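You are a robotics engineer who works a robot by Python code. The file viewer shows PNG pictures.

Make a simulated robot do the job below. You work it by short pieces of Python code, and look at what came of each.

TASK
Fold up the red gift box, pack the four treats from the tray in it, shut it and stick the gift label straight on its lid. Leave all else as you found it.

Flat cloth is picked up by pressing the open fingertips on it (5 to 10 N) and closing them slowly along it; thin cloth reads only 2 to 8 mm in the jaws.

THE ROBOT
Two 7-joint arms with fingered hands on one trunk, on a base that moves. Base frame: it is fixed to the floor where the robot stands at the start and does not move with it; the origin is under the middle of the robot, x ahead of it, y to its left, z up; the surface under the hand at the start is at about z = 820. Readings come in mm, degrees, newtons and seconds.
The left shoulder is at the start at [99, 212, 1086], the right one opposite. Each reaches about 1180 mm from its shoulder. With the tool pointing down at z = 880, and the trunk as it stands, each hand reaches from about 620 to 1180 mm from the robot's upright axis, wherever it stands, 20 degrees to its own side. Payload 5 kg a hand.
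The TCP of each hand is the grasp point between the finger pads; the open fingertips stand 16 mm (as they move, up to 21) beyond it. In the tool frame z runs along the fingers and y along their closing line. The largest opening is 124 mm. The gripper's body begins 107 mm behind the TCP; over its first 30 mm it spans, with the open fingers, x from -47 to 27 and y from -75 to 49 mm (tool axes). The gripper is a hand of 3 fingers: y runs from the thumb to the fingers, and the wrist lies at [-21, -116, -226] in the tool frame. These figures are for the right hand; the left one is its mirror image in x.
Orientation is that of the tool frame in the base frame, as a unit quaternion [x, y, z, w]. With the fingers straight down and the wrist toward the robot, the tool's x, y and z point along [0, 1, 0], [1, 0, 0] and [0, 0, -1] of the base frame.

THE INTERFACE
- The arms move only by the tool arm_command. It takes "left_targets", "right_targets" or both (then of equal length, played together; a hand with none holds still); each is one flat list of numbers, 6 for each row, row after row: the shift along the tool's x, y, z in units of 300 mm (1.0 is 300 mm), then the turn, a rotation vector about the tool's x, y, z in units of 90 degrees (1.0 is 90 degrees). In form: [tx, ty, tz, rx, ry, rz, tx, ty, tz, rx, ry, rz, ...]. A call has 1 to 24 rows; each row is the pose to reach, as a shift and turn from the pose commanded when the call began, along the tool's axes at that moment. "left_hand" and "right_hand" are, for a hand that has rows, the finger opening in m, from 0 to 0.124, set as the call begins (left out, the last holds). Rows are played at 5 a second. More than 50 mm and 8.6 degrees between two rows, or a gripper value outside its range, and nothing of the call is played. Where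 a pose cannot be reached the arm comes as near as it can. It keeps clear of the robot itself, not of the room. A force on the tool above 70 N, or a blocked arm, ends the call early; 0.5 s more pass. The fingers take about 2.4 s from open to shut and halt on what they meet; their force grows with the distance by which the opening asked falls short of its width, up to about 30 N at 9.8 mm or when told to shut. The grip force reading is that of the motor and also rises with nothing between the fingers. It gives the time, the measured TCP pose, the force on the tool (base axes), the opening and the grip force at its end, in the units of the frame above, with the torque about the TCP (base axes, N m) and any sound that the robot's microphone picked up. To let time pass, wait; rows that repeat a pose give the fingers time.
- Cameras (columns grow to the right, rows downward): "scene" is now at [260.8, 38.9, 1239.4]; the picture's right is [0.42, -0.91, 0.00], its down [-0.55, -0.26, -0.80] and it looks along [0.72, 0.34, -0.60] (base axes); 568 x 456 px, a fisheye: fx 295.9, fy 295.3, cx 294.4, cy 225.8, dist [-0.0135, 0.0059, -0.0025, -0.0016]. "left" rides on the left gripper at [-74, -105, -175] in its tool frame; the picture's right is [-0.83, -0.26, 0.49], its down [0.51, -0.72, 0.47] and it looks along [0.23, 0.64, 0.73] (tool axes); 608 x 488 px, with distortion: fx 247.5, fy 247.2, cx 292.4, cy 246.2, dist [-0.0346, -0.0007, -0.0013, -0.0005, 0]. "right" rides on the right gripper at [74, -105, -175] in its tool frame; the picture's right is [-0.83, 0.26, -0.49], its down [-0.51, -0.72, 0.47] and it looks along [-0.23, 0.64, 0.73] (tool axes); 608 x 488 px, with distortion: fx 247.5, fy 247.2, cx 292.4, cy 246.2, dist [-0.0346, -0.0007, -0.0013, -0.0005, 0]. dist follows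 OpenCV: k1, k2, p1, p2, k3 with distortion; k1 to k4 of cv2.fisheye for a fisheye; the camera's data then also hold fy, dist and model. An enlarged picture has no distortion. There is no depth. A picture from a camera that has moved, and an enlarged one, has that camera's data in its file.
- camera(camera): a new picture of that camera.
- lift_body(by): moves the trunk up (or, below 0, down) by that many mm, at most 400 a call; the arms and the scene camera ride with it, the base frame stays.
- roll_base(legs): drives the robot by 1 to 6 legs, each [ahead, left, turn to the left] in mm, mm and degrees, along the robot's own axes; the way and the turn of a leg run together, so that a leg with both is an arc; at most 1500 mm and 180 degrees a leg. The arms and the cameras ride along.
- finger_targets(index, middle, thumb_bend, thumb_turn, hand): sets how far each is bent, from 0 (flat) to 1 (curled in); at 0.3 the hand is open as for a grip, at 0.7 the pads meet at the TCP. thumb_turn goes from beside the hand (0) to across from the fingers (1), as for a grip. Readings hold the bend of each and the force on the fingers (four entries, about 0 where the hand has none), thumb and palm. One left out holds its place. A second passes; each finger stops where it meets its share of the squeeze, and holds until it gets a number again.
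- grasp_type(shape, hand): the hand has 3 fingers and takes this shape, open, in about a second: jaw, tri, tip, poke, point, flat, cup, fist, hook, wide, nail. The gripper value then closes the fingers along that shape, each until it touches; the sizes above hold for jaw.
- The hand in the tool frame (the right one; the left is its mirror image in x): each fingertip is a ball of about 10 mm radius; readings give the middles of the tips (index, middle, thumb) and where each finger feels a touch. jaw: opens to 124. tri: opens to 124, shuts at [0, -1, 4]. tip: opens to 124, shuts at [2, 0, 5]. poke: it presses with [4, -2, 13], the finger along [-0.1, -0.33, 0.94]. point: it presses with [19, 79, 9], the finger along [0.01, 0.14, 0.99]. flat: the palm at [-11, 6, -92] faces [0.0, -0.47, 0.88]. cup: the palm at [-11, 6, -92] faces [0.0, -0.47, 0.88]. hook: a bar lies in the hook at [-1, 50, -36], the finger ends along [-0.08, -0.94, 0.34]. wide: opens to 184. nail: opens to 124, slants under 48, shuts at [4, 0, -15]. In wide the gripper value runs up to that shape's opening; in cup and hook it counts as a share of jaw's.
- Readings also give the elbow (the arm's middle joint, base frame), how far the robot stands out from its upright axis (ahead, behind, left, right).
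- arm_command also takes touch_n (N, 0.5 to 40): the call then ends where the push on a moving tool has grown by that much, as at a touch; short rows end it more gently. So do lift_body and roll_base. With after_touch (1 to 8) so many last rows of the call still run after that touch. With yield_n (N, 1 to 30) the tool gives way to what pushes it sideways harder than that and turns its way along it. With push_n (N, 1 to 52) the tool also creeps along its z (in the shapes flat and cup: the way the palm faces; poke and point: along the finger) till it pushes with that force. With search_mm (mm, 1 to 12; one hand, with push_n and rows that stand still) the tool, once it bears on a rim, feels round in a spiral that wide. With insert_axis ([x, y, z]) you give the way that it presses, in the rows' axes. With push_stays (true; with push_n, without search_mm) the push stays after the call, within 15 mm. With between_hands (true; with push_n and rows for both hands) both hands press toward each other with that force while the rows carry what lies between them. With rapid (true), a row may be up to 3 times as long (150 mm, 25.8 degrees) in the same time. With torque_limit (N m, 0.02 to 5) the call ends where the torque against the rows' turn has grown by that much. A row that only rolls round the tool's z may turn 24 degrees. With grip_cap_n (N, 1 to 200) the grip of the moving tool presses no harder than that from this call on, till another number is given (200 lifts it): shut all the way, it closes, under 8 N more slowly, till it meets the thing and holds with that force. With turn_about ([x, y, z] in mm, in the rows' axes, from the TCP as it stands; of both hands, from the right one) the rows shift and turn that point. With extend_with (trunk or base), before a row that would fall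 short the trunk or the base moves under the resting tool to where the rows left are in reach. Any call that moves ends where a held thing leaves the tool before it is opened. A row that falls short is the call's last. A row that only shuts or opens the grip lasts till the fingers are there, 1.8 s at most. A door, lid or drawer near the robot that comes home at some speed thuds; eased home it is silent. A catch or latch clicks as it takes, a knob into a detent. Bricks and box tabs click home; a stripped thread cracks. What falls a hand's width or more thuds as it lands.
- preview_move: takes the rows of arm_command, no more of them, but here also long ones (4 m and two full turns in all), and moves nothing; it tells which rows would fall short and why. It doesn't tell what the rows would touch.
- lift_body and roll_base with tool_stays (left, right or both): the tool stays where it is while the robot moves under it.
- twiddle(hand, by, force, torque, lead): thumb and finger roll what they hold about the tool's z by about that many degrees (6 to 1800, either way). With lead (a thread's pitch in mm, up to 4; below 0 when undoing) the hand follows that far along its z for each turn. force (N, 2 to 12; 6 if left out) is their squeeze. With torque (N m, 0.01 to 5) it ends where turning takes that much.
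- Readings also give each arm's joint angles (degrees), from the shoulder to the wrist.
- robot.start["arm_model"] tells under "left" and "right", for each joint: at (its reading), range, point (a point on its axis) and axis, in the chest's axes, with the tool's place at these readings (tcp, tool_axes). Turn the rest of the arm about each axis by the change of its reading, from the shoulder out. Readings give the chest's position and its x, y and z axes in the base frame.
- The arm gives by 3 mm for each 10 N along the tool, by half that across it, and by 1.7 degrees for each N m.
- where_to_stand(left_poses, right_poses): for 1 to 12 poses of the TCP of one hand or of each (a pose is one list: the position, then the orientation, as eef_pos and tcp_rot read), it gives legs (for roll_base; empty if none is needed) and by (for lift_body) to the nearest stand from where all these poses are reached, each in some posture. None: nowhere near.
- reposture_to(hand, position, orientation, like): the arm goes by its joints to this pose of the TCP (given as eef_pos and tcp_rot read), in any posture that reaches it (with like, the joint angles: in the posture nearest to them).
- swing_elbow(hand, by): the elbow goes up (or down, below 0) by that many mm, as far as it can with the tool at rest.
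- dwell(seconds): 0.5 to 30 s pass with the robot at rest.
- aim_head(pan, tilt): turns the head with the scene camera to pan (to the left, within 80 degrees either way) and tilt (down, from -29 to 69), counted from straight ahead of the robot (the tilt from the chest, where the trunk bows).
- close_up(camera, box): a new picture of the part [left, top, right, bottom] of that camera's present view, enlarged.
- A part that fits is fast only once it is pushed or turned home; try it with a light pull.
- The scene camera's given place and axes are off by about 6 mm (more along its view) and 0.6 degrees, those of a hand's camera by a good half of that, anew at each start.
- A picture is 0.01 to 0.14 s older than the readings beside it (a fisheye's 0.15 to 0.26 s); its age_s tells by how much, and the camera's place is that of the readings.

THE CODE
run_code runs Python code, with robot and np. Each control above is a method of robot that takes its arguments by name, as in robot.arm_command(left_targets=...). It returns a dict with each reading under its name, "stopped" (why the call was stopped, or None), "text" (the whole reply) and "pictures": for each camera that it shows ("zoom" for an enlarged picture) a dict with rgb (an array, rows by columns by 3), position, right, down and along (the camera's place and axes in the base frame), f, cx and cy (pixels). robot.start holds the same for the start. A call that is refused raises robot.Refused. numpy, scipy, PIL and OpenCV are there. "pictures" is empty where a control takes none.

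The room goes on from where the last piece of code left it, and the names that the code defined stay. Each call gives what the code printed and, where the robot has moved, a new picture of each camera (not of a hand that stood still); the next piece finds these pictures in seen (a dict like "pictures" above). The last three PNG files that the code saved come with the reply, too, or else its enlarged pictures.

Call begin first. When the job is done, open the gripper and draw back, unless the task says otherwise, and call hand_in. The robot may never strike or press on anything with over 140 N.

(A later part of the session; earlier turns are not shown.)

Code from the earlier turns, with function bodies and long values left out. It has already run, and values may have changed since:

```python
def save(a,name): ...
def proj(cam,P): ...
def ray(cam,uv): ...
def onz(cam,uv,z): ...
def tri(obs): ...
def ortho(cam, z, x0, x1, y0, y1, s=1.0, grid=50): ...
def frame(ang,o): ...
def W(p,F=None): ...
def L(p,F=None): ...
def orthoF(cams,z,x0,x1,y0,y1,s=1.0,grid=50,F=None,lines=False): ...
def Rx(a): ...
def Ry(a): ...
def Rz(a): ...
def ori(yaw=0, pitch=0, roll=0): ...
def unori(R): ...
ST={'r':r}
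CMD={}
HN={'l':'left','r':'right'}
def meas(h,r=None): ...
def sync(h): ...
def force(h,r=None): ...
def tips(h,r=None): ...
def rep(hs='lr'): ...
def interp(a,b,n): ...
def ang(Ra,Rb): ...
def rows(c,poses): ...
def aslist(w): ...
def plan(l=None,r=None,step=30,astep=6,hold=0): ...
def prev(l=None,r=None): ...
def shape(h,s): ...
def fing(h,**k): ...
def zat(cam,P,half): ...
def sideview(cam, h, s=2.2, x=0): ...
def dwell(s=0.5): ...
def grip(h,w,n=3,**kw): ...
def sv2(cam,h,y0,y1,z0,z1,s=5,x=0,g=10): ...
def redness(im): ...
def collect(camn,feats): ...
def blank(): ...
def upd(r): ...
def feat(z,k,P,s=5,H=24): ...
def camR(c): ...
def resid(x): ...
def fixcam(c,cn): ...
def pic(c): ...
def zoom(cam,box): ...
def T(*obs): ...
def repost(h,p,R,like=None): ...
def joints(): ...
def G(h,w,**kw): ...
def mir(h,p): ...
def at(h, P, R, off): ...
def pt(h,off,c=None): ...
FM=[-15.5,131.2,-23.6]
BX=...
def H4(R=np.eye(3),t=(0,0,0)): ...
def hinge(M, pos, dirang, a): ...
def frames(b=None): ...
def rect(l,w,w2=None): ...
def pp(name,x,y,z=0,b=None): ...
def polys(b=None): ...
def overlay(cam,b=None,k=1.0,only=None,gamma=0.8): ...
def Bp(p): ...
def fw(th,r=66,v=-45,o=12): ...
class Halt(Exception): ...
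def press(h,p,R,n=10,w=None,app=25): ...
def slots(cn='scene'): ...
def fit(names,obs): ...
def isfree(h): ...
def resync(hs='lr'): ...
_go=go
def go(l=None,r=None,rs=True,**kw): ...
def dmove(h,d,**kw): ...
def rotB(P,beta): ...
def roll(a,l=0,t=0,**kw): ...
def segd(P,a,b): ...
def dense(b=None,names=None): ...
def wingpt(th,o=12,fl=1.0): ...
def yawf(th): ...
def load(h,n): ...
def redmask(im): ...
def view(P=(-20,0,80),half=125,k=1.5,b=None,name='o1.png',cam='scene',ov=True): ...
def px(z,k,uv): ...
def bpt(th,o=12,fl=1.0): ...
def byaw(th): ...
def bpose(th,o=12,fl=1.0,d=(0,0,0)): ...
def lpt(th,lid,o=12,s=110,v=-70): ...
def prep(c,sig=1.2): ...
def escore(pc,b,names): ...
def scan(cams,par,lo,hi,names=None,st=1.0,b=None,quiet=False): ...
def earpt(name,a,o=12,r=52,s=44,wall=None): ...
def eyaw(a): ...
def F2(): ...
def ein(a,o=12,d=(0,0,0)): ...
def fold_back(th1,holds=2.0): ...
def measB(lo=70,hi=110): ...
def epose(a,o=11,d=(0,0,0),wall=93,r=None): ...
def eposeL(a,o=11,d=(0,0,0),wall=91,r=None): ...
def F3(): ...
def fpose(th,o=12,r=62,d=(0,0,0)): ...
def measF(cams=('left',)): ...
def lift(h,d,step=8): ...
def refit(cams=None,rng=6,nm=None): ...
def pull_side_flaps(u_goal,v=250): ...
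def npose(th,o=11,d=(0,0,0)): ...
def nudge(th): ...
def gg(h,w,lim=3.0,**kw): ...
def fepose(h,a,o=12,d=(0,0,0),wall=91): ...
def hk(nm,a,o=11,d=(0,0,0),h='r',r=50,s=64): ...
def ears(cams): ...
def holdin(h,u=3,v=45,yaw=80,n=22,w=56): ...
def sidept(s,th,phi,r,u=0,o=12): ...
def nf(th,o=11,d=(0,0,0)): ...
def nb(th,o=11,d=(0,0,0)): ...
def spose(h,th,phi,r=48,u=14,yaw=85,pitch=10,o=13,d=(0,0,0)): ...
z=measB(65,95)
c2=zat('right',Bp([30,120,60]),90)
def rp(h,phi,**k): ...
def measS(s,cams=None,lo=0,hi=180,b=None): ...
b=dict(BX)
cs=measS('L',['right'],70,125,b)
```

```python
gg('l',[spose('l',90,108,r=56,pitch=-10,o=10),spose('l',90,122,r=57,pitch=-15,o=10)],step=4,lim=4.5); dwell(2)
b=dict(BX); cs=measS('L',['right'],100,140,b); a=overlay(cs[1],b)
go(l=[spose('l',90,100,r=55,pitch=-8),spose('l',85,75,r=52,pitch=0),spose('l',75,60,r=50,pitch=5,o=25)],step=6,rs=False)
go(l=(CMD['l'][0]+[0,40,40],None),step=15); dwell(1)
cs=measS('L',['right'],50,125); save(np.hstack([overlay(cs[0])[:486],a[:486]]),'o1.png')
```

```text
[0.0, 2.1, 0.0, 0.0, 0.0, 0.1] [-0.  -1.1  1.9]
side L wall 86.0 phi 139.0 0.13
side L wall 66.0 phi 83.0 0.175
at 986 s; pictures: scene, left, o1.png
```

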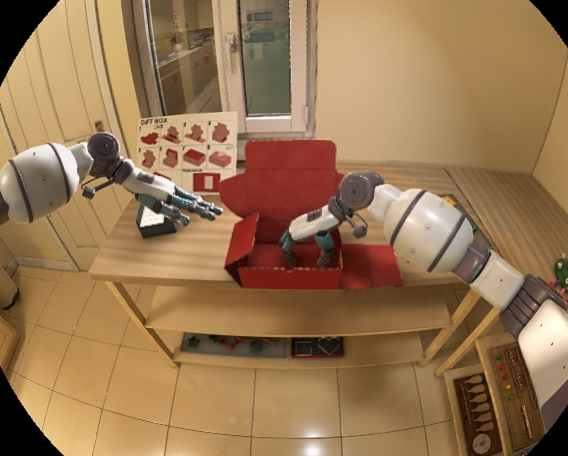

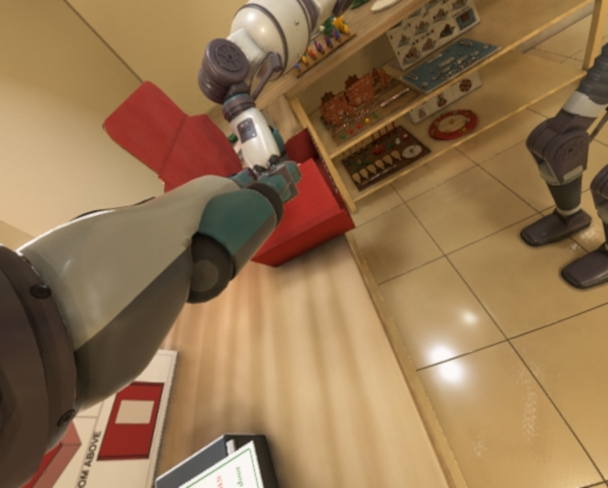

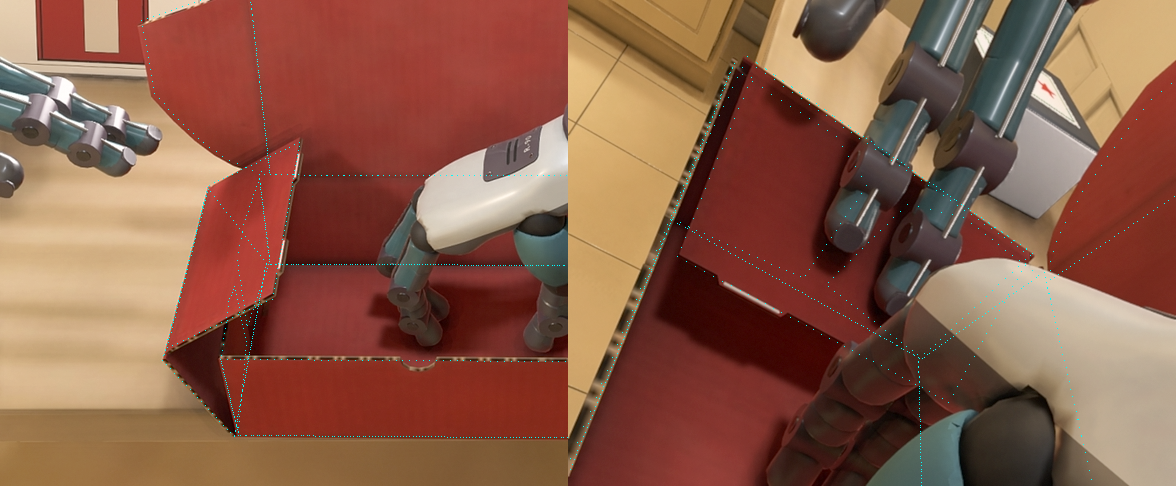

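```python
go(l=(Bp([-10,220,170]),ori(-90+BX['yaw'],20))); shape('l','jaw'); dwell(0.7)
def sb(s,th,phi): t=min(phi*0.55,90); return dict(BX,**{'S'+s:th,'T'+s:t,'I'+s:phi-t})
def fpt(s,th,phi,r=56,o=10.5,u=-2): return pp('I'+s,r,-u if s=='L' else u,-o,sb(s,th,phi))
def tpt(s,th,hgt,o=12,u=-2): return pp('S'+s,hgt,-u if s=='L' else u,-o,sb(s,th,90))
def jawF(h,P,pitch,w):
    g=-1 if h=='l' else 1; R=ori(g*90+BX['yaw'],pitch); return (P-R@np.array([0,w/2+10,6.5]),R)
def jaw2(h,Pf,Pt):
    d=Pf-Pt; D=np.linalg.norm(d); pitch=np.degrees(np.arcsin(d[2]/D)); return jawF(h,Pf,pitch,D-20),D-20,pitch
go(l=jawF('l',fpt('L',66,83,o=30),30,100),lh=100); dwell(0.5); go(l=jawF('l',fpt('L',66,83,o=15),30,100),step=6)
gg('l',[jawF('l',fpt('L',78,88),30,100),jawF('l',fpt('L',90,95),30,100)],step=4,lim=5)
print(tips('l').round())
def pinch_step(h,phi,o_t=14.5,cap=8,r=56,n=4,dw=0):
    s='L' if h=='l' else 'R'
    c,w,pitch=jaw2(h,fpt(s,90,phi,r=r),tpt(s,90,np.interp(phi,[95,180],[55,32]),o=o_t)); w=max(w-dw,0)
    P=interp(CMD[h],c,n)+[c]
    res=upd(robot.arm_command(**{HN[h]+'_targets':rows(CMD[h],P),HN[h]+'_hand':w/1000,'grip_cap_n':cap})); CMD[h]=c
    if res['stopped'] or 'out of reach' in res['text']: sync(h); raise Halt(res['stopped'])
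    print(phi,'w',round(w),res[HN[h]+'_gripper_width'],'pitch',round(pitch),res[HN[h]+'_finger forces'],force(h).round(1))
    if np.linalg.norm(force(h))>9: raise Halt('force')
for o_t in (34,24,15): pinch_step('l',98,o_t=o_t)
for phi in (106,114,122,130): pinch_step('l',phi)
b=dict(BX); cs=measS('L',['right'],105,150,b); save(np.hstack([overlay(cs[0],b)[:486],overlay(cs[1],b)[:486]]),'o1.png')
```

```text
resync l [-1.3  1.6 -2.4] 0.2
   [0.1, 0.4, 0.1, 0.0, 0.0, 0.2] [ 0.3 -0.5  1.2]
[[-151.   75.   97.]
 [-128.   74.   96.]
 [-141.  180.   39.]]
98 w 83 84.1 pitch 20 [0.0, 0.8, 0.0, 0.0, 0.0, 0.0] [-0.4  0.   0.6]
98 w 74 73.6 pitch 23 [0.0, 0.5, 0.0, 0.0, 0.1, 0.0] [0.8 0.4 0.8]
98 w 66 52.8 pitch 25 [0.0, 0.7, 0.0, 0.0, 1.4, 0.0] [-0.5  1.3  0.8]
106 w 63 62.4 pitch 21 [0.5, 0.5, 0.1, 0.0, 0.1, 0.0] [-0.6  0.8  0.9]
114 w 60 59.8 pitch 17 [0.1, 1.2, 0.0, 0.0, 0.0, 0.0] [-0.2 -0.3  0.1]
122 w 56 56.3 pitch 13 [0.0, 1.2, 0.1, 0.1, 0.1, 0.0] [-0.3 -2.   0.2]
130 w 52 51.7 pitch 10 [0.3, 1.2, 0.0, 0.0, 0.1, 0.1] [ 1.  -0.3  0.7]
side L wall 88.0 phi 135.0 0.13
at 1005 s; pictures: scene, left, o1.png
```

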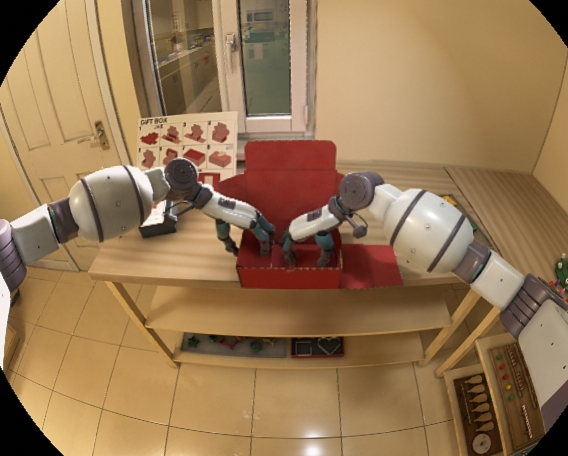

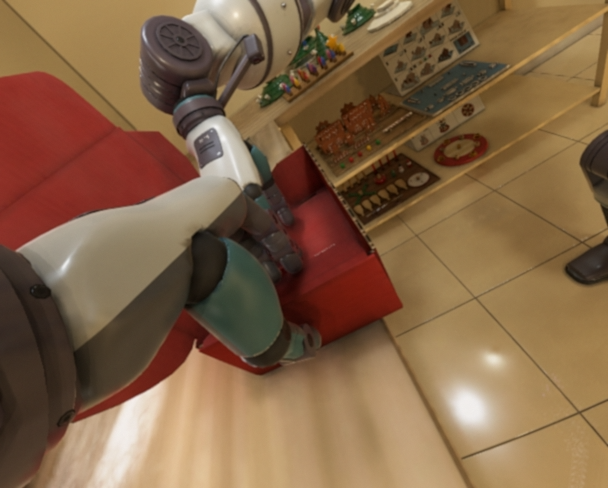

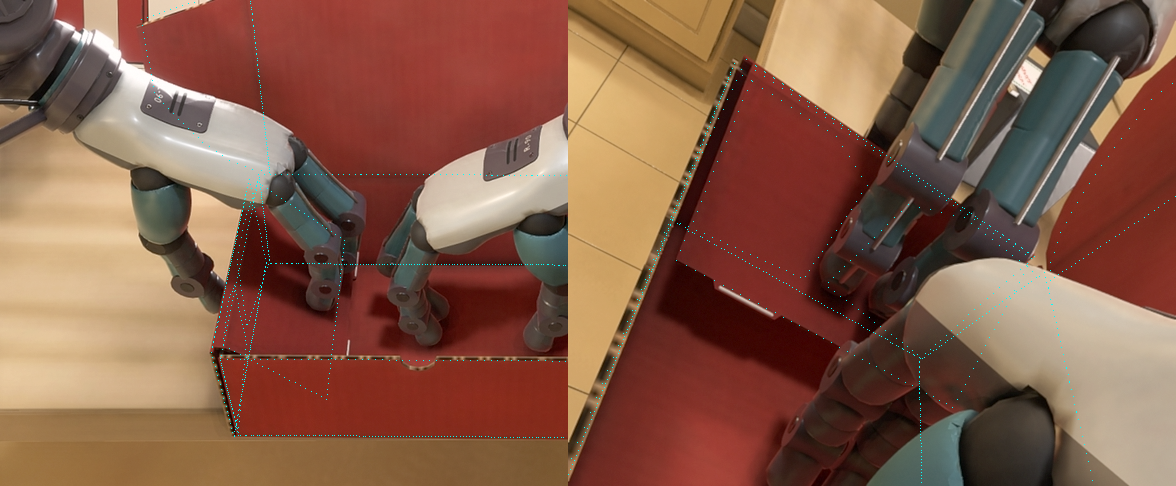

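```python
for phi in (138,146,153,160,166): pinch_step('l',phi,o_t=13.5)
print(tips('l').round(1), Bp([0,123.5,0]).round(1))
b=dict(BX); cs=measS('L',['right'],140,181,b); save(np.hstack([overlay(cs[0],b)[:486],overlay(cs[1],b,only=['none'],gamma=0.6)[:486]]),'o1.png')
```

```text
138 w 46 43.8 pitch 6 [1.5, 0.9, 0.0, 0.2, 2.0, 0.0] [-0.3  0.4  3.4]
146 w 40 37.4 pitch 3 [2.0, 0.3, 0.0, 0.0, 1.0, 0.1] [ 0.4 -1.2  2.1]
153 w 35 35.7 pitch 0 [1.3, 0.6, 0.0, 0.1, 0.2, 0.1] [ 0.2 -1.6  2.5]
160 w 30 32.1 pitch -3 [1.9, 0.7, 0.0, 0.1, 3.7, 0.0] [-0.6  0.2  1.5]
166 w 24 27.5 pitch -5 [3.5, 0.9, 0.0, 0.1, 3.7, 0.1] [-1.2  0.5  4.3]
[[-149.9  106.1   39. ]
 [-126.4  105.    38.8]
 [-141.7  146.8   44.7]] [-139.2  136.5    0. ]
side L wall 88.0 phi 158.0 0.118
at 1012 s; pictures: scene, left, o1.png
```

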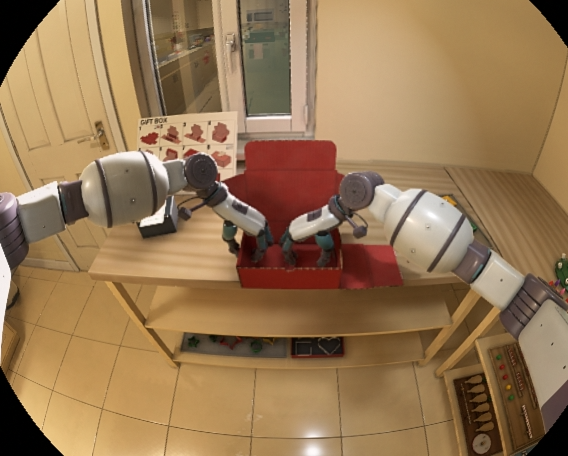

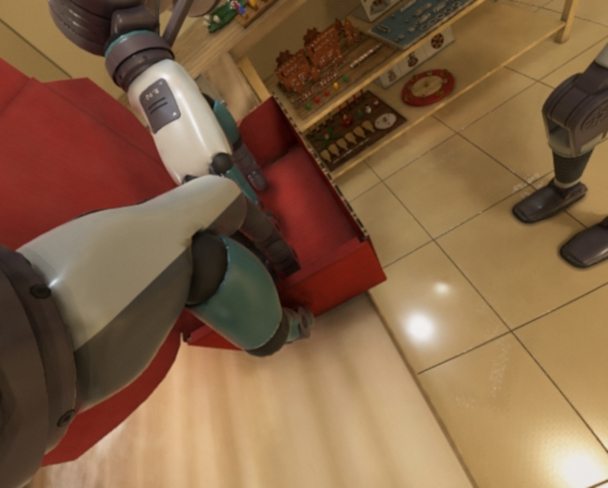

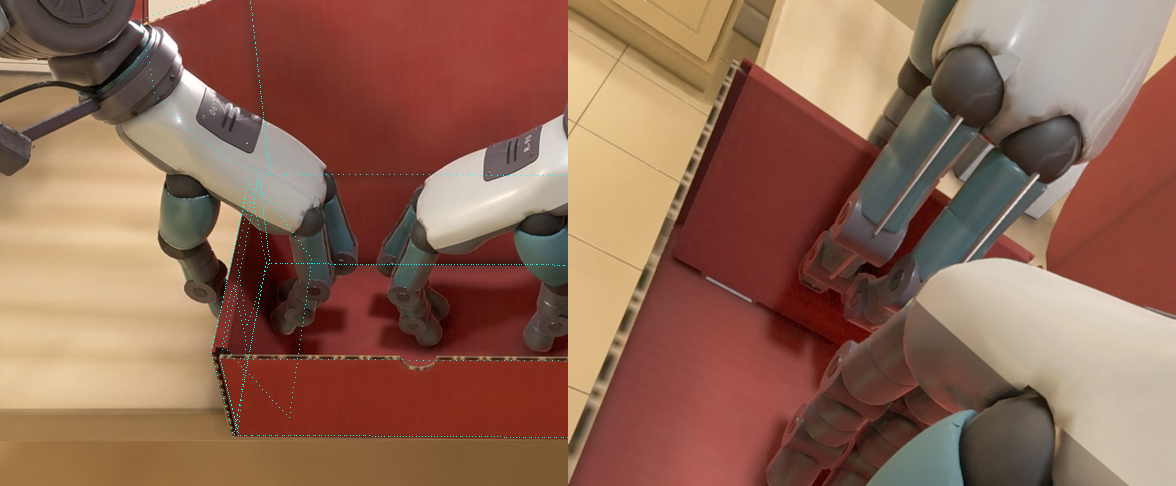

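```python
for phi in (171,176,180): pinch_step('l',phi,o_t=12.5,cap=12,r=54)
dwell(0.5); print(tips('l').round(1),ST['r']['left_gripper_width'],ST['r']['left_finger forces'])
c2=zat('right',Bp([-30,110,20]),50); save(overlay(c2,only=['none'],gamma=0.6),'o1.png')
```

```text
171 w 18 25.9 pitch -4 [6.1, 2.5, 0.0, 0.0, 7.2, 0.0] [ 2.5 -1.6  4.1]
176 w 14 26.0 pitch -5 [8.0, 4.2, 0.1, 0.1, 6.4, 0.1] [ 2.1 -5.7  6.7]
Traceback (most recent call last):
  File "code88", line 2, in <module>
    for phi in (171,176,180): pinch_step('l',phi,o_t=12.5,cap=12,r=54)
                              ~~~~~~~~~~^^^^^^^^^^^^^^^^^^^^^^^^^^^^^^
  File "code86", line 20, in pinch_step
    if np.linalg.norm(force(h))>9: raise Halt('force')
                                   ^^^^^^^^^^^^^^^^^^^
Halt: force
at 1014 s; pictures: scene
```

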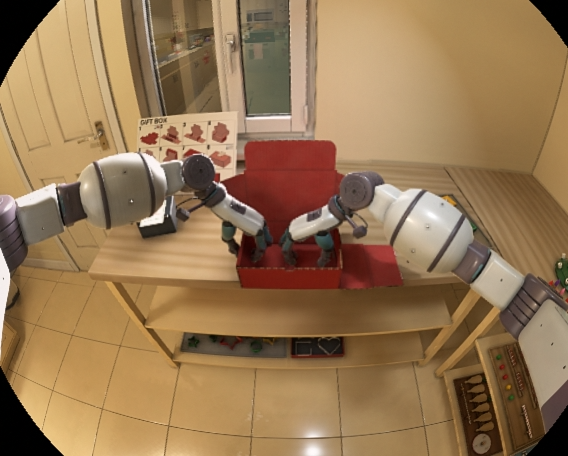

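```python
dwell(0.5); rep('l')
c2=zat('right',Bp([-35,100,10]),35); z=zat('scene',Bp([-76,120,75]),14); c3=zat('left',Bp([-70,120,80]),35)
save(np.hstack([overlay(c2,sb('L',90,160),only=['base'],gamma=0.55),overlay(z,only=['none'],gamma=0.6)[:486]]) if c2['rgb'].shape[0]==486 else overlay(c2,only=['none']),'o1.png'); save(overlay(c3,only=['none'],gamma=0.6),'o2.png')
```

```text
l t 1014.7 p [-141.5  127.4   44.8] ypr [-91.   -4.1   0. ] F [ 1.7 -6.1  6.3] w 25.0 ff [8.5, 4.6, 0.1, 0.1, 6.8, 0.0] tips [[-150.5, 106.6, 39.3], [-127.3, 106.9, 39.6], [-141.1, 146.7, 44.6]]
at 1015 s; pictures: scene, o1.png, o2.png
```

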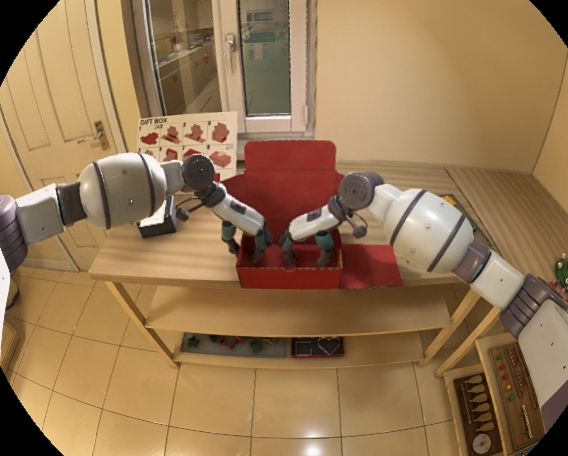

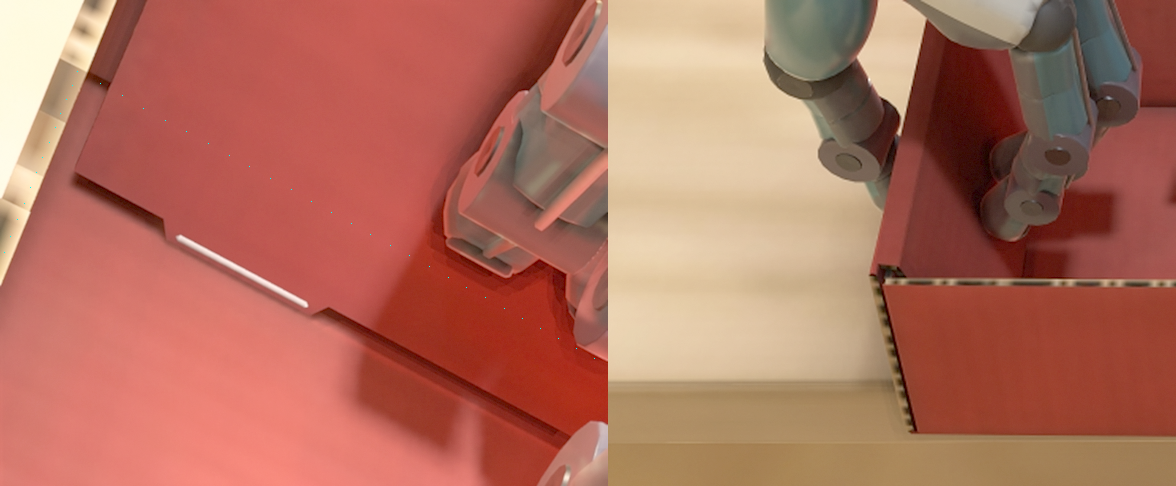

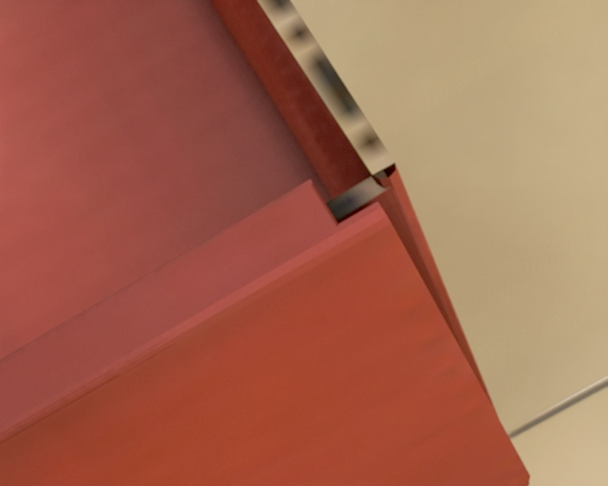

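```python
def act(h,c,w=None,n=4,hold=1,**kw):
    P=interp(CMD[h],c,n)+[c]*hold; a={HN[h]+'_targets':rows(CMD[h],P)}
    if w is not None: a[HN[h]+'_hand']=w/1000
    res=upd(robot.arm_command(**a,**kw)); CMD[h]=c
    if res['stopped'] or 'out of reach' in res['text']: sync(h); print('STOP')
    t=tips(h); Bi=np.linalg.inv(frames()['base']); tb=(np.c_[t,np.ones(3)]@Bi.T)[:,1:3]+[0,1.1]
    print('w',w,res[HN[h]+'_gripper_width'],res[HN[h]+'_finger forces'],'F',force(h).round(1),'tips v,z',tb.round(1).tolist())
    return res
def pz(h,v,z,pitch): g=1 if h=='l' else -1; return (Bp([-2,g*v,z]),ori(-g*90+BX['yaw'],pitch))
act('l',pz('l',110,44,-5),34,grip_cap_n=12)
act('l',pz('l',107.5,28,-8),38,n=6)
act('l',pz('l',109,28,-7),28,grip_cap_n=15)
act('l',pz('l',111,28,-2),20,grip_cap_n=15)
act('l',pz('l',113,28,3),14,grip_cap_n=18,hold=3)
c2=zat('right',Bp([-35,100,10]),35); save(overlay(c2,only=['none'],gamma=0.6),'o1.png')
```

```text
w 34 35.5 [0.4, 0.6, 0.0, 0.0, 1.7, 0.0] F [-1.   0.1 -0.7] tips v,z [[84.1, 40.1], [82.7, 39.8], [134.2, 45.9]]
w 38 36.7 [0.5, 0.5, 0.1, 0.1, 0.0, 0.0] F [-1.4  0.1  0.8] tips v,z [[78.6, 22.1], [78.3, 21.2], [136.1, 29.5]]
w 28 27.1 [2.7, 1.4, 0.0, 0.0, 9.8, 0.0] F [0.5 5.9 1.5] tips v,z [[88.3, 24.2], [87.8, 23.8], [132.9, 31.1]]
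w 20 23.7 [4.0, 2.2, 0.0, 0.0, 11.2, 0.1] F [0.3 4.2 2. ] tips v,z [[90.3, 26.5], [90.6, 26.7], [132.7, 28.6]]
w 14 23.2 [6.4, 3.4, 0.0, 0.1, 15.0, 0.1] F [-0.1  4.4  0.6] tips v,z [[95.1, 29.5], [94.0, 28.9], [134.5, 28.3]]
at 1022 s; pictures: scene, left, o1.png
```

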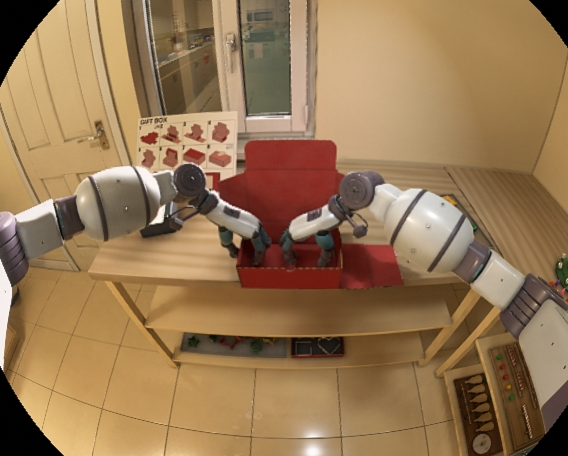

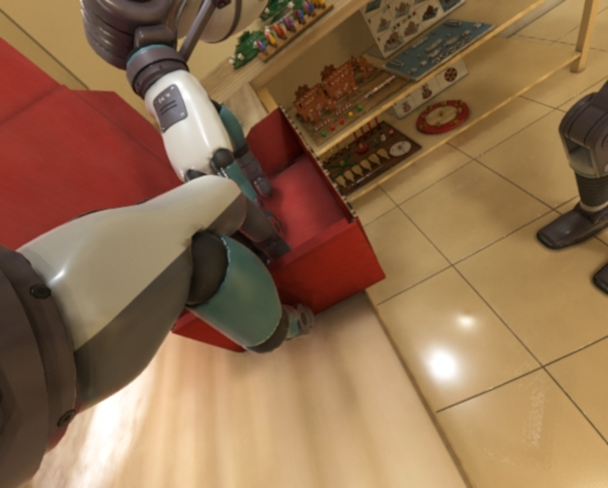

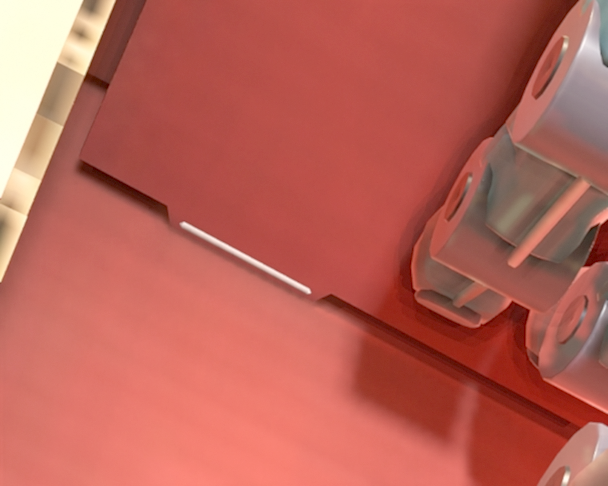

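```python
act('l',pz('l',116,28,7),10,grip_cap_n=22,hold=3)
if ST['r']['left_gripper_width']>13: act('l',pz('l',118,28,11),6,grip_cap_n=26,hold=3)
dwell(0.5); print(force('r').round(1),ST['r']['left_gripper_width'])
c2=zat('right',Bp([-35,100,10]),35); save(overlay(c2,only=['none'],gamma=0.6),'o1.png')
```

```text
w 10 20.6 [8.1, 4.1, 0.0, 0.0, 18.0, 0.0] F [-0.2  4.8  1. ] tips v,z [[99.3, 28.5], [98.9, 29.5], [133.3, 26.4]]
w 6 17.5 [8.1, 4.2, 0.0, 0.1, 18.8, 0.0] F [-0.4  6.   0.2] tips v,z [[104.8, 31.8], [104.5, 31.4], [132.9, 27.1]]
[-0.1 -0.6 19.5] 17.3
at 1026 s; pictures: scene, left, o1.png
```

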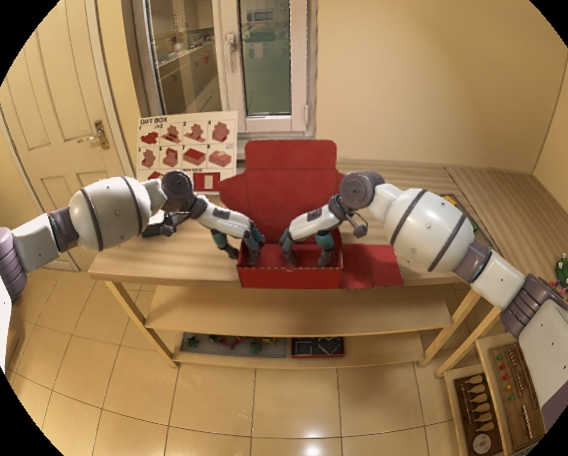

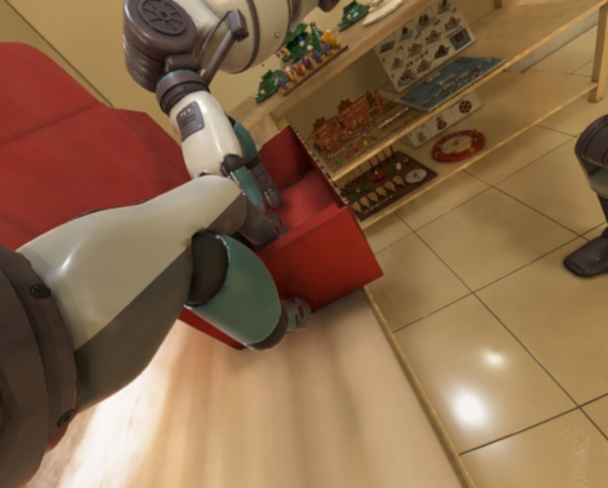

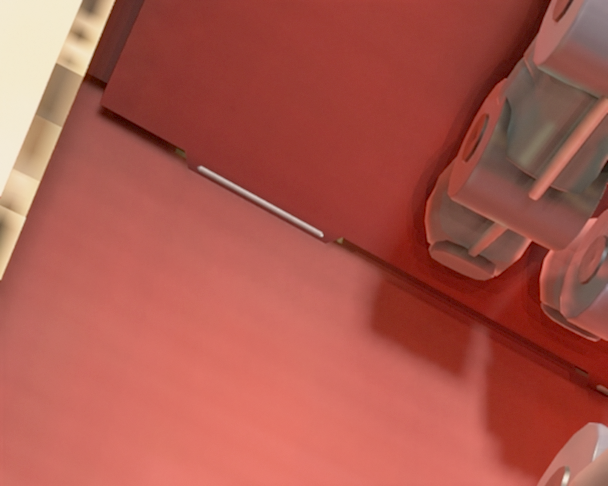

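```python
r=act('l',pz('l',120.5,28,11),2,grip_cap_n=26,hold=3)
dwell(0.5); print(ST['r']['left_gripper_width'])
c2=zat('right',Bp([-35,100,10]),35); save(overlay(c2,only=['none'],gamma=0.6),'o1.png')
```

```text
w 2 15.4 [9.8, 6.0, 0.1, 0.0, 18.8, 0.1] F [ 0.4  3.5 -0.2] tips v,z [[107.7, 29.7], [107.4, 30.1], [130.8, 26.9]]
15.4
at 1028 s; pictures: scene, o1.png
```

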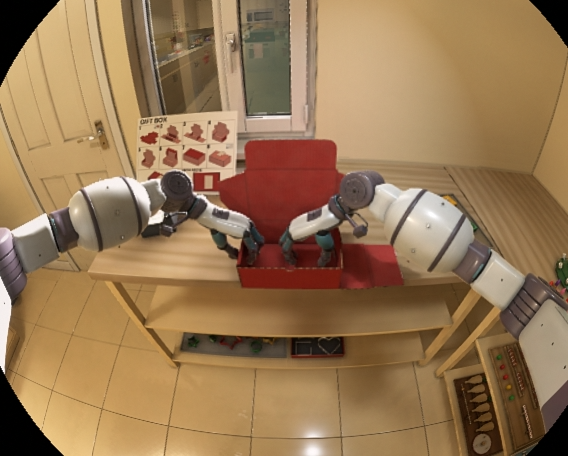

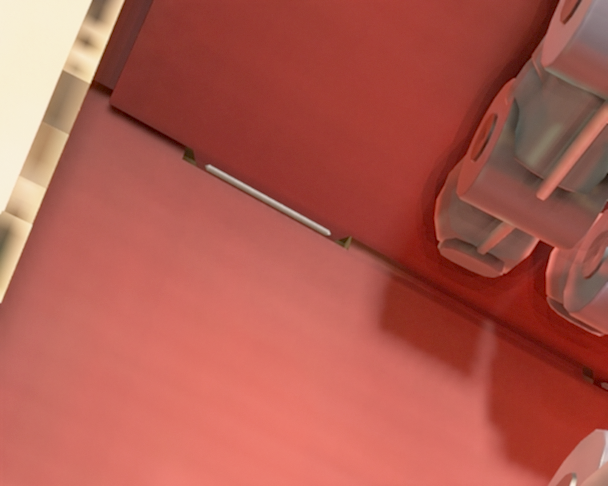

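```python
r=act('l',pz('l',120.5,27,4),None,hold=2)
r=act('l',pz('l',120.5,26,-2),None,hold=2); print(r['text'][-700:])
c2=zat('right',Bp([-35,100,10]),35); save(overlay(c2,only=['none'],gamma=0.6),'o1.png')
```

```text
w None 11.5 [10.2, 6.0, 0.0, 0.0, 19.2, 0.0] F [0.1 2.1 1.7] tips v,z [[107.6, 28.0], [106.9, 28.0], [131.9, 27.3]]
  >> heard: click, click
w None 11.0 [10.9, 6.3, 0.0, 0.1, 19.9, 0.1] F [-2.1  3.2  5.5] tips v,z [[108.2, 26.7], [108.0, 27.9], [132.4, 28.4]]

right_bend: [0.52, 0.52, 0.51, 1.0]
right_finger forces: [4.5, 0.1, 0.0, 0.0, 14.3, 0.0]
right_fingertips: [[8.1, 37.7, 3.7], [-14.7, 36.5, 4.1], [-1.7, -38.7, 3.4]]
right_touch: [[13.4, 40.2, 15.6], -, [3.8, -43.1, 15.9]]
right_joint angles: [78.7, 32.6, -59.7, 90.2, 80.4, -66.5, -35.9]
right_elbow: [560.1, -495.4, 1024.9]
left joints allow a turn about the tool's z of: [130.0, -200.0]
trunk travel left (down, up): [-454.0, 109.0]
robot x, y, heading: [34.3, -195.6, 17.3]
stands out: [820.0, 260.0, 608.0, 539.0]
chest position: [78.8, -181.7, 1268.7]
chest axes: [[0.8637, 0.2685, -0.4265], [-0.2969, 0.9549, -0.0001], [0.4073, 0.1268, 0.9045]]
head pan, tilt: [0.0, 42.1]
heard: click, click
at 1030 s; pictures: scene, left, o1.png
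```

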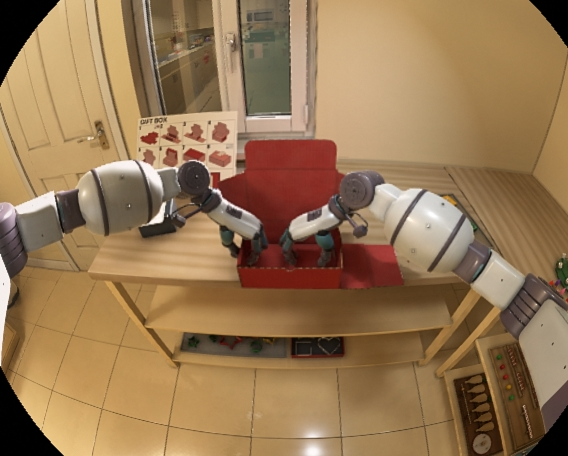

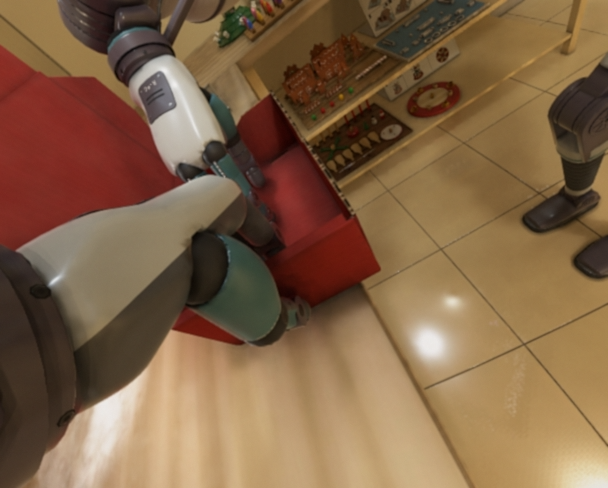

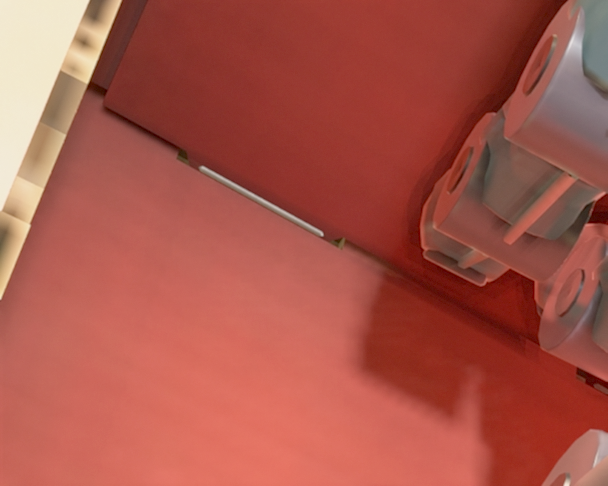

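```python
r=act('l',pz('l',120.5,28,0),22,hold=3,grip_cap_n=200); r=act('l',pz('l',120.5,28,0),44,hold=3); sync('l')
lift('l',[0,0,105],12); go(l=(Bp([-30,230,170]),ori(-70,10))); dwell(1)
BX.update(SL=90,TL=90,IL=90)
c2=zat('right',Bp([-35,100,10]),35); z=refit(rng=3,nm=['SR','IR','F','SL','LID','TK']); measB(70,95); z2=zat('scene',Bp([0,40,40]),70); scan([z2,pic('right')],'F',80,95,names=['F'])
save(np.hstack([overlay(z2)[:486],overlay(c2,only=['none'],gamma=0.6)]),'o1.png')
```

```text
>> heard: click, click, click, click
w 22 21.5 [0.1, 0.0, 0.1, 0.0, 0.0, 0.0] F [-1.1 -0.3 -0.3] tips v,z [[100.5, 25.9], [100.3, 24.7], [141.1, 25.3]]
w 44 42.7 [0.1, 0.1, 0.0, 0.1, 0.1, 0.1] F [-0.2  0.2 -0.1] tips v,z [[89.7, 24.6], [88.3, 24.7], [152.3, 26.1]]
box [-140.2, 12.8, -0.8]
LID -1.2 score 0.069 median 0.05
B 88.0 score 0.073 median 0.064
F 86.2 score 0.243 median 0.15
at 1040 s; pictures: scene, left, o1.png
```

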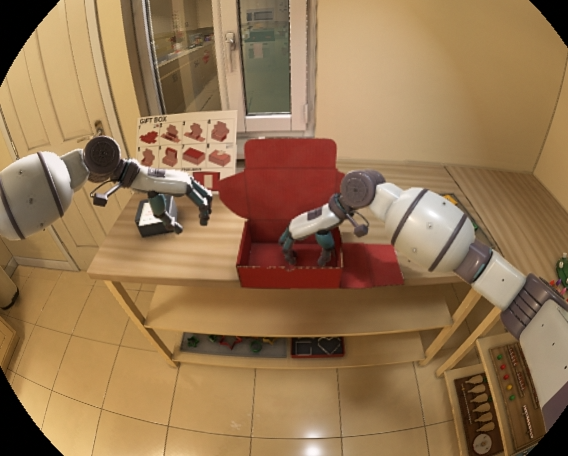

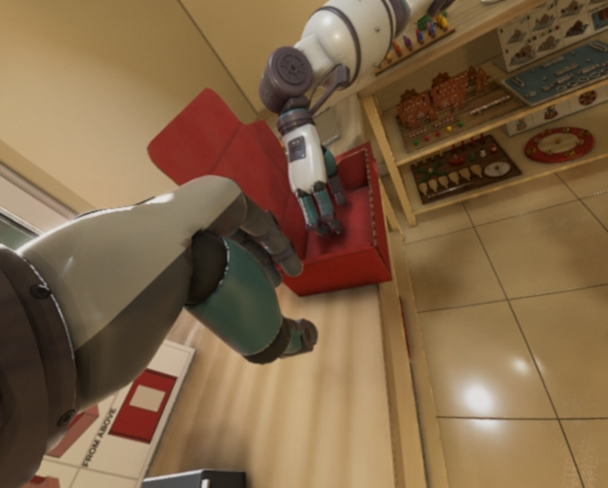

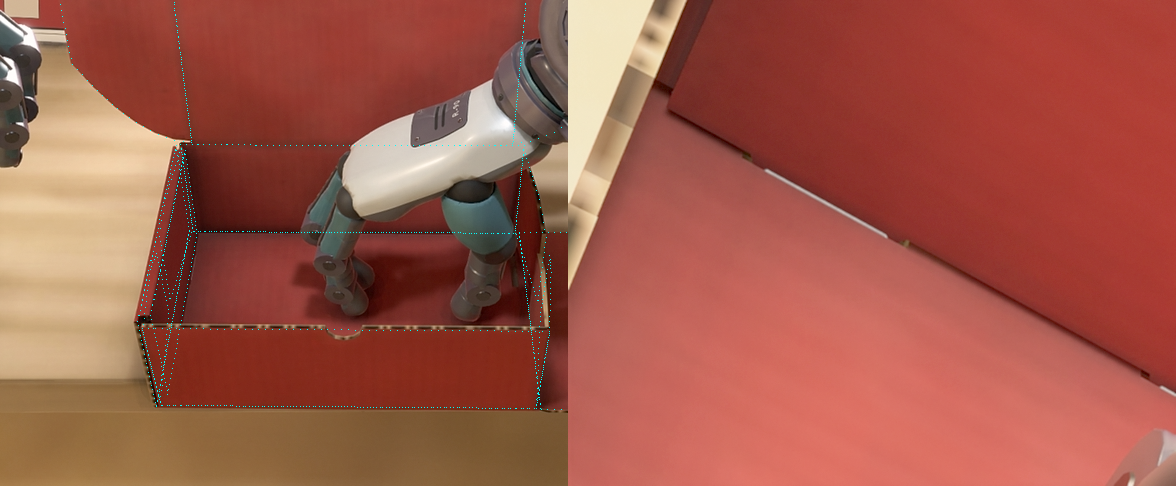

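```python
lift('r',[0,0,15],5); lift('r',[0,0,105],12); go(r=([-240,-250,150],ori(55,5))); shape('r','flat'); dwell(0.5)
holdin('l',v=42); z=refit(rng=3,nm=['SR','IR','F','LID','TK','WR']); 
Rs=ori(45,15); P=sidept('R',0,0,22,u=-71,o=22); print(P)
go(r=[at('r',P+[-45,-30,130],Rs,FM),at('r',P+[-40,-28,0],Rs,FM)],step=25); gg('r',at('r',P,Rs,FM),step=5)
gg('r',at('r',P+[0,0,30],Rs,FM),step=4,lim=4)
for t in (20,35,54): gg('r',at('r',sidept('R',t,5,22,u=-66),Rs,FM),step=5,lim=4)
gg('r',[spose('r',62,6,30,-45,60,14),spose('r',70,8,40,-15,75,12),spose('r',78,10,48,14)],step=6,lim=4)
gg('r',[spose('r',85,13),spose('r',90,18)],step=4,lim=4)
z=refit(rng=3,nm=['F','LID','TK','WR']); z=measB(70,95); b=dict(BX,SR=91,TR=6,IR=5); c2=zat('left',Bp([0,-120,60]),90)
save(np.hstack([overlay(z,b)[:486],overlay(c2,only=['none'],gamma=0.6)]),'o1.png')
```

```text
>> stopped in row 7 (left hand): the force on the tool changed by as much as was asked; the commanded pose now lies on the row's line, as far along as the tool got
l t 1056.7 p [-134.5   53.    18.9] ypr [-80.5   0.5   0. ] F [-1.  -0.3 21.9] w 55.7 ff [2.7, 0.1, 0.1, 0.0, 18.5, 0.0] tips [[-138.2, 15.1, 14.5], [-112.3, 18.2, 14.1], [-141.4, 91.9, 14.3]]
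box [-140.2, 12.5, -0.8]
[-214.70902052 -222.43159486  -20.9       ]
  resync r [-3.4  0.8 -0.2] 0.5
   [0.0, 0.1, 0.1, 0.0, 0.0, 0.0] [ 0.3  0.4 -0.7]
   [0.0, 1.4, 0.0, 0.0, 0.0, 0.0] [-1.   0.1 -0.4]
   [0.1, 0.9, 0.1, 0.0, 0.1, 0.0] [-1.4 -0.3 -0.6]
   [0.0, 1.3, 0.1, 0.0, 0.0, 0.0] [-0.6 -0.9 -0.9]
   [0.1, 1.2, 0.0, 0.0, 0.1, 0.0] [-1.2 -0.8 -0.5]
   [0.0, 0.8, 0.0, 0.0, 0.0, 0.0] [-0.2 -0.9 -0.4]
   [0.0, 1.2, 0.0, 0.0, 0.0, 0.1] [ 1.3 -0.9 -0.5]
box [-137.0, 13.5, 1.4]
LID -1.2 score 0.072 median 0.049
B 87.8 score 0.074 median 0.063
at 1082 s; pictures: scene, right, left, o1.png
```

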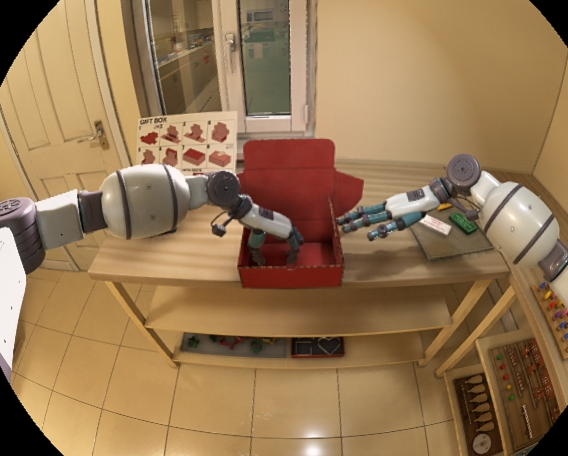

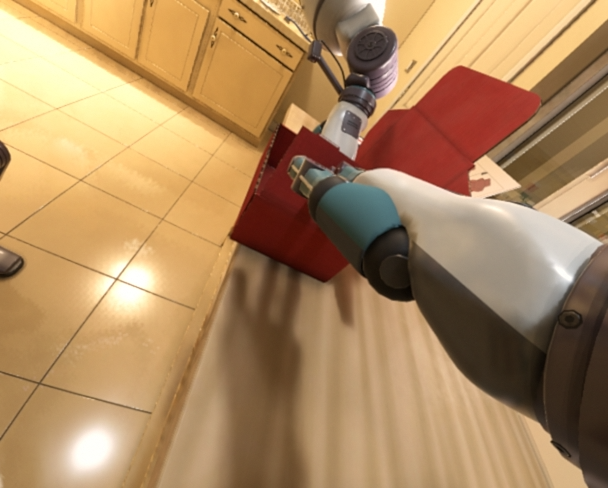

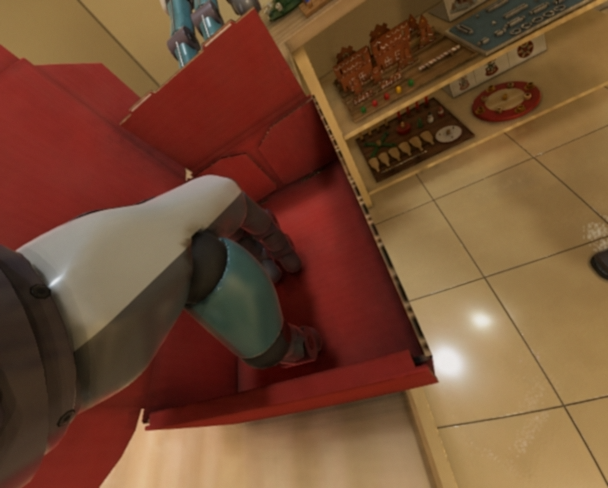

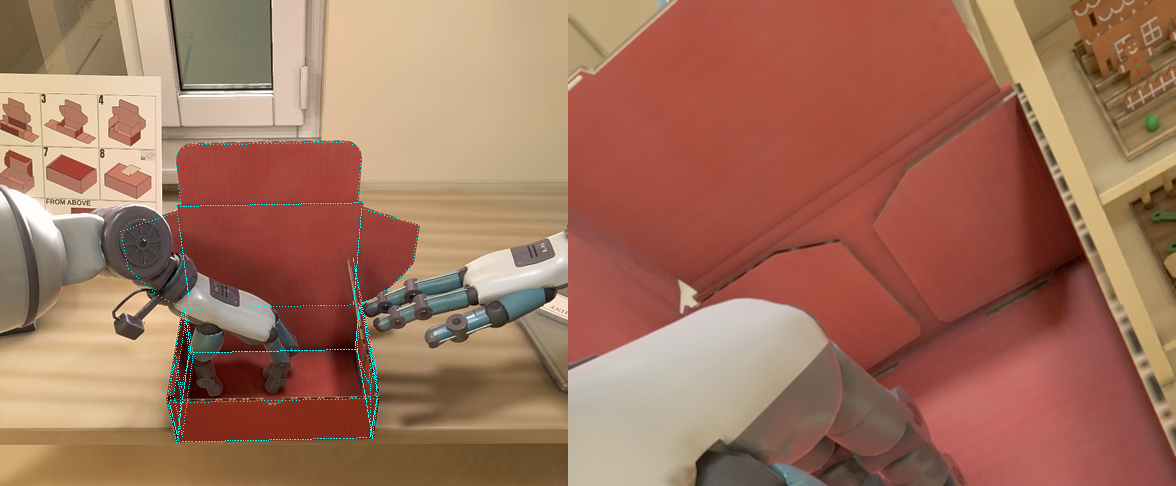

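```python
_go(l=(CMD['l'][0],CMD['l'][1]@Rx(0).T if False else Rz(-80.8)@Ry(1.8)@Rz(80.8)@CMD['l'][1]),hold=3,tol=25); print(ST['r']['left_finger forces'],force('l').round(1))
z=refit(rng=3,nm=['F','LID','TK','WR','SL'])
for seg in ((30,45),(60,75),(85,95)): gg('r',[rp('r',p) for p in seg],step=4,lim=4.5)
z=refit(rng=2,nm=['F','LID','TK','WR','SL'])
b=dict(BX); cs=measS('R',['left'],70,125,b); save(np.hstack([overlay(cs[0],b)[:486],overlay(cs[1],b)[:486]]),'o1.png')
```

```text
[10.6, 4.1, 0.0, 0.0, 4.3, 0.0] [ 1.3  0.2 18.5]
box [-137.0, 14.5, 1.2]
   [0.0, 2.0, 0.1, 0.0, 0.0, 0.0] [-0.3 -1.8  0.9]
   [0.0, 1.7, 0.1, 0.1, 0.0, 0.0] [-0.2 -0.4  1.3]
   [0.0, 1.7, 0.1, 0.1, 0.0, 0.1] [ 0.3 -0.8  1.7]
box [-137.0, 14.2, 1.0]
side R wall 90.0 phi 91.0 0.16
at 1089 s; pictures: scene, right, o1.png
```

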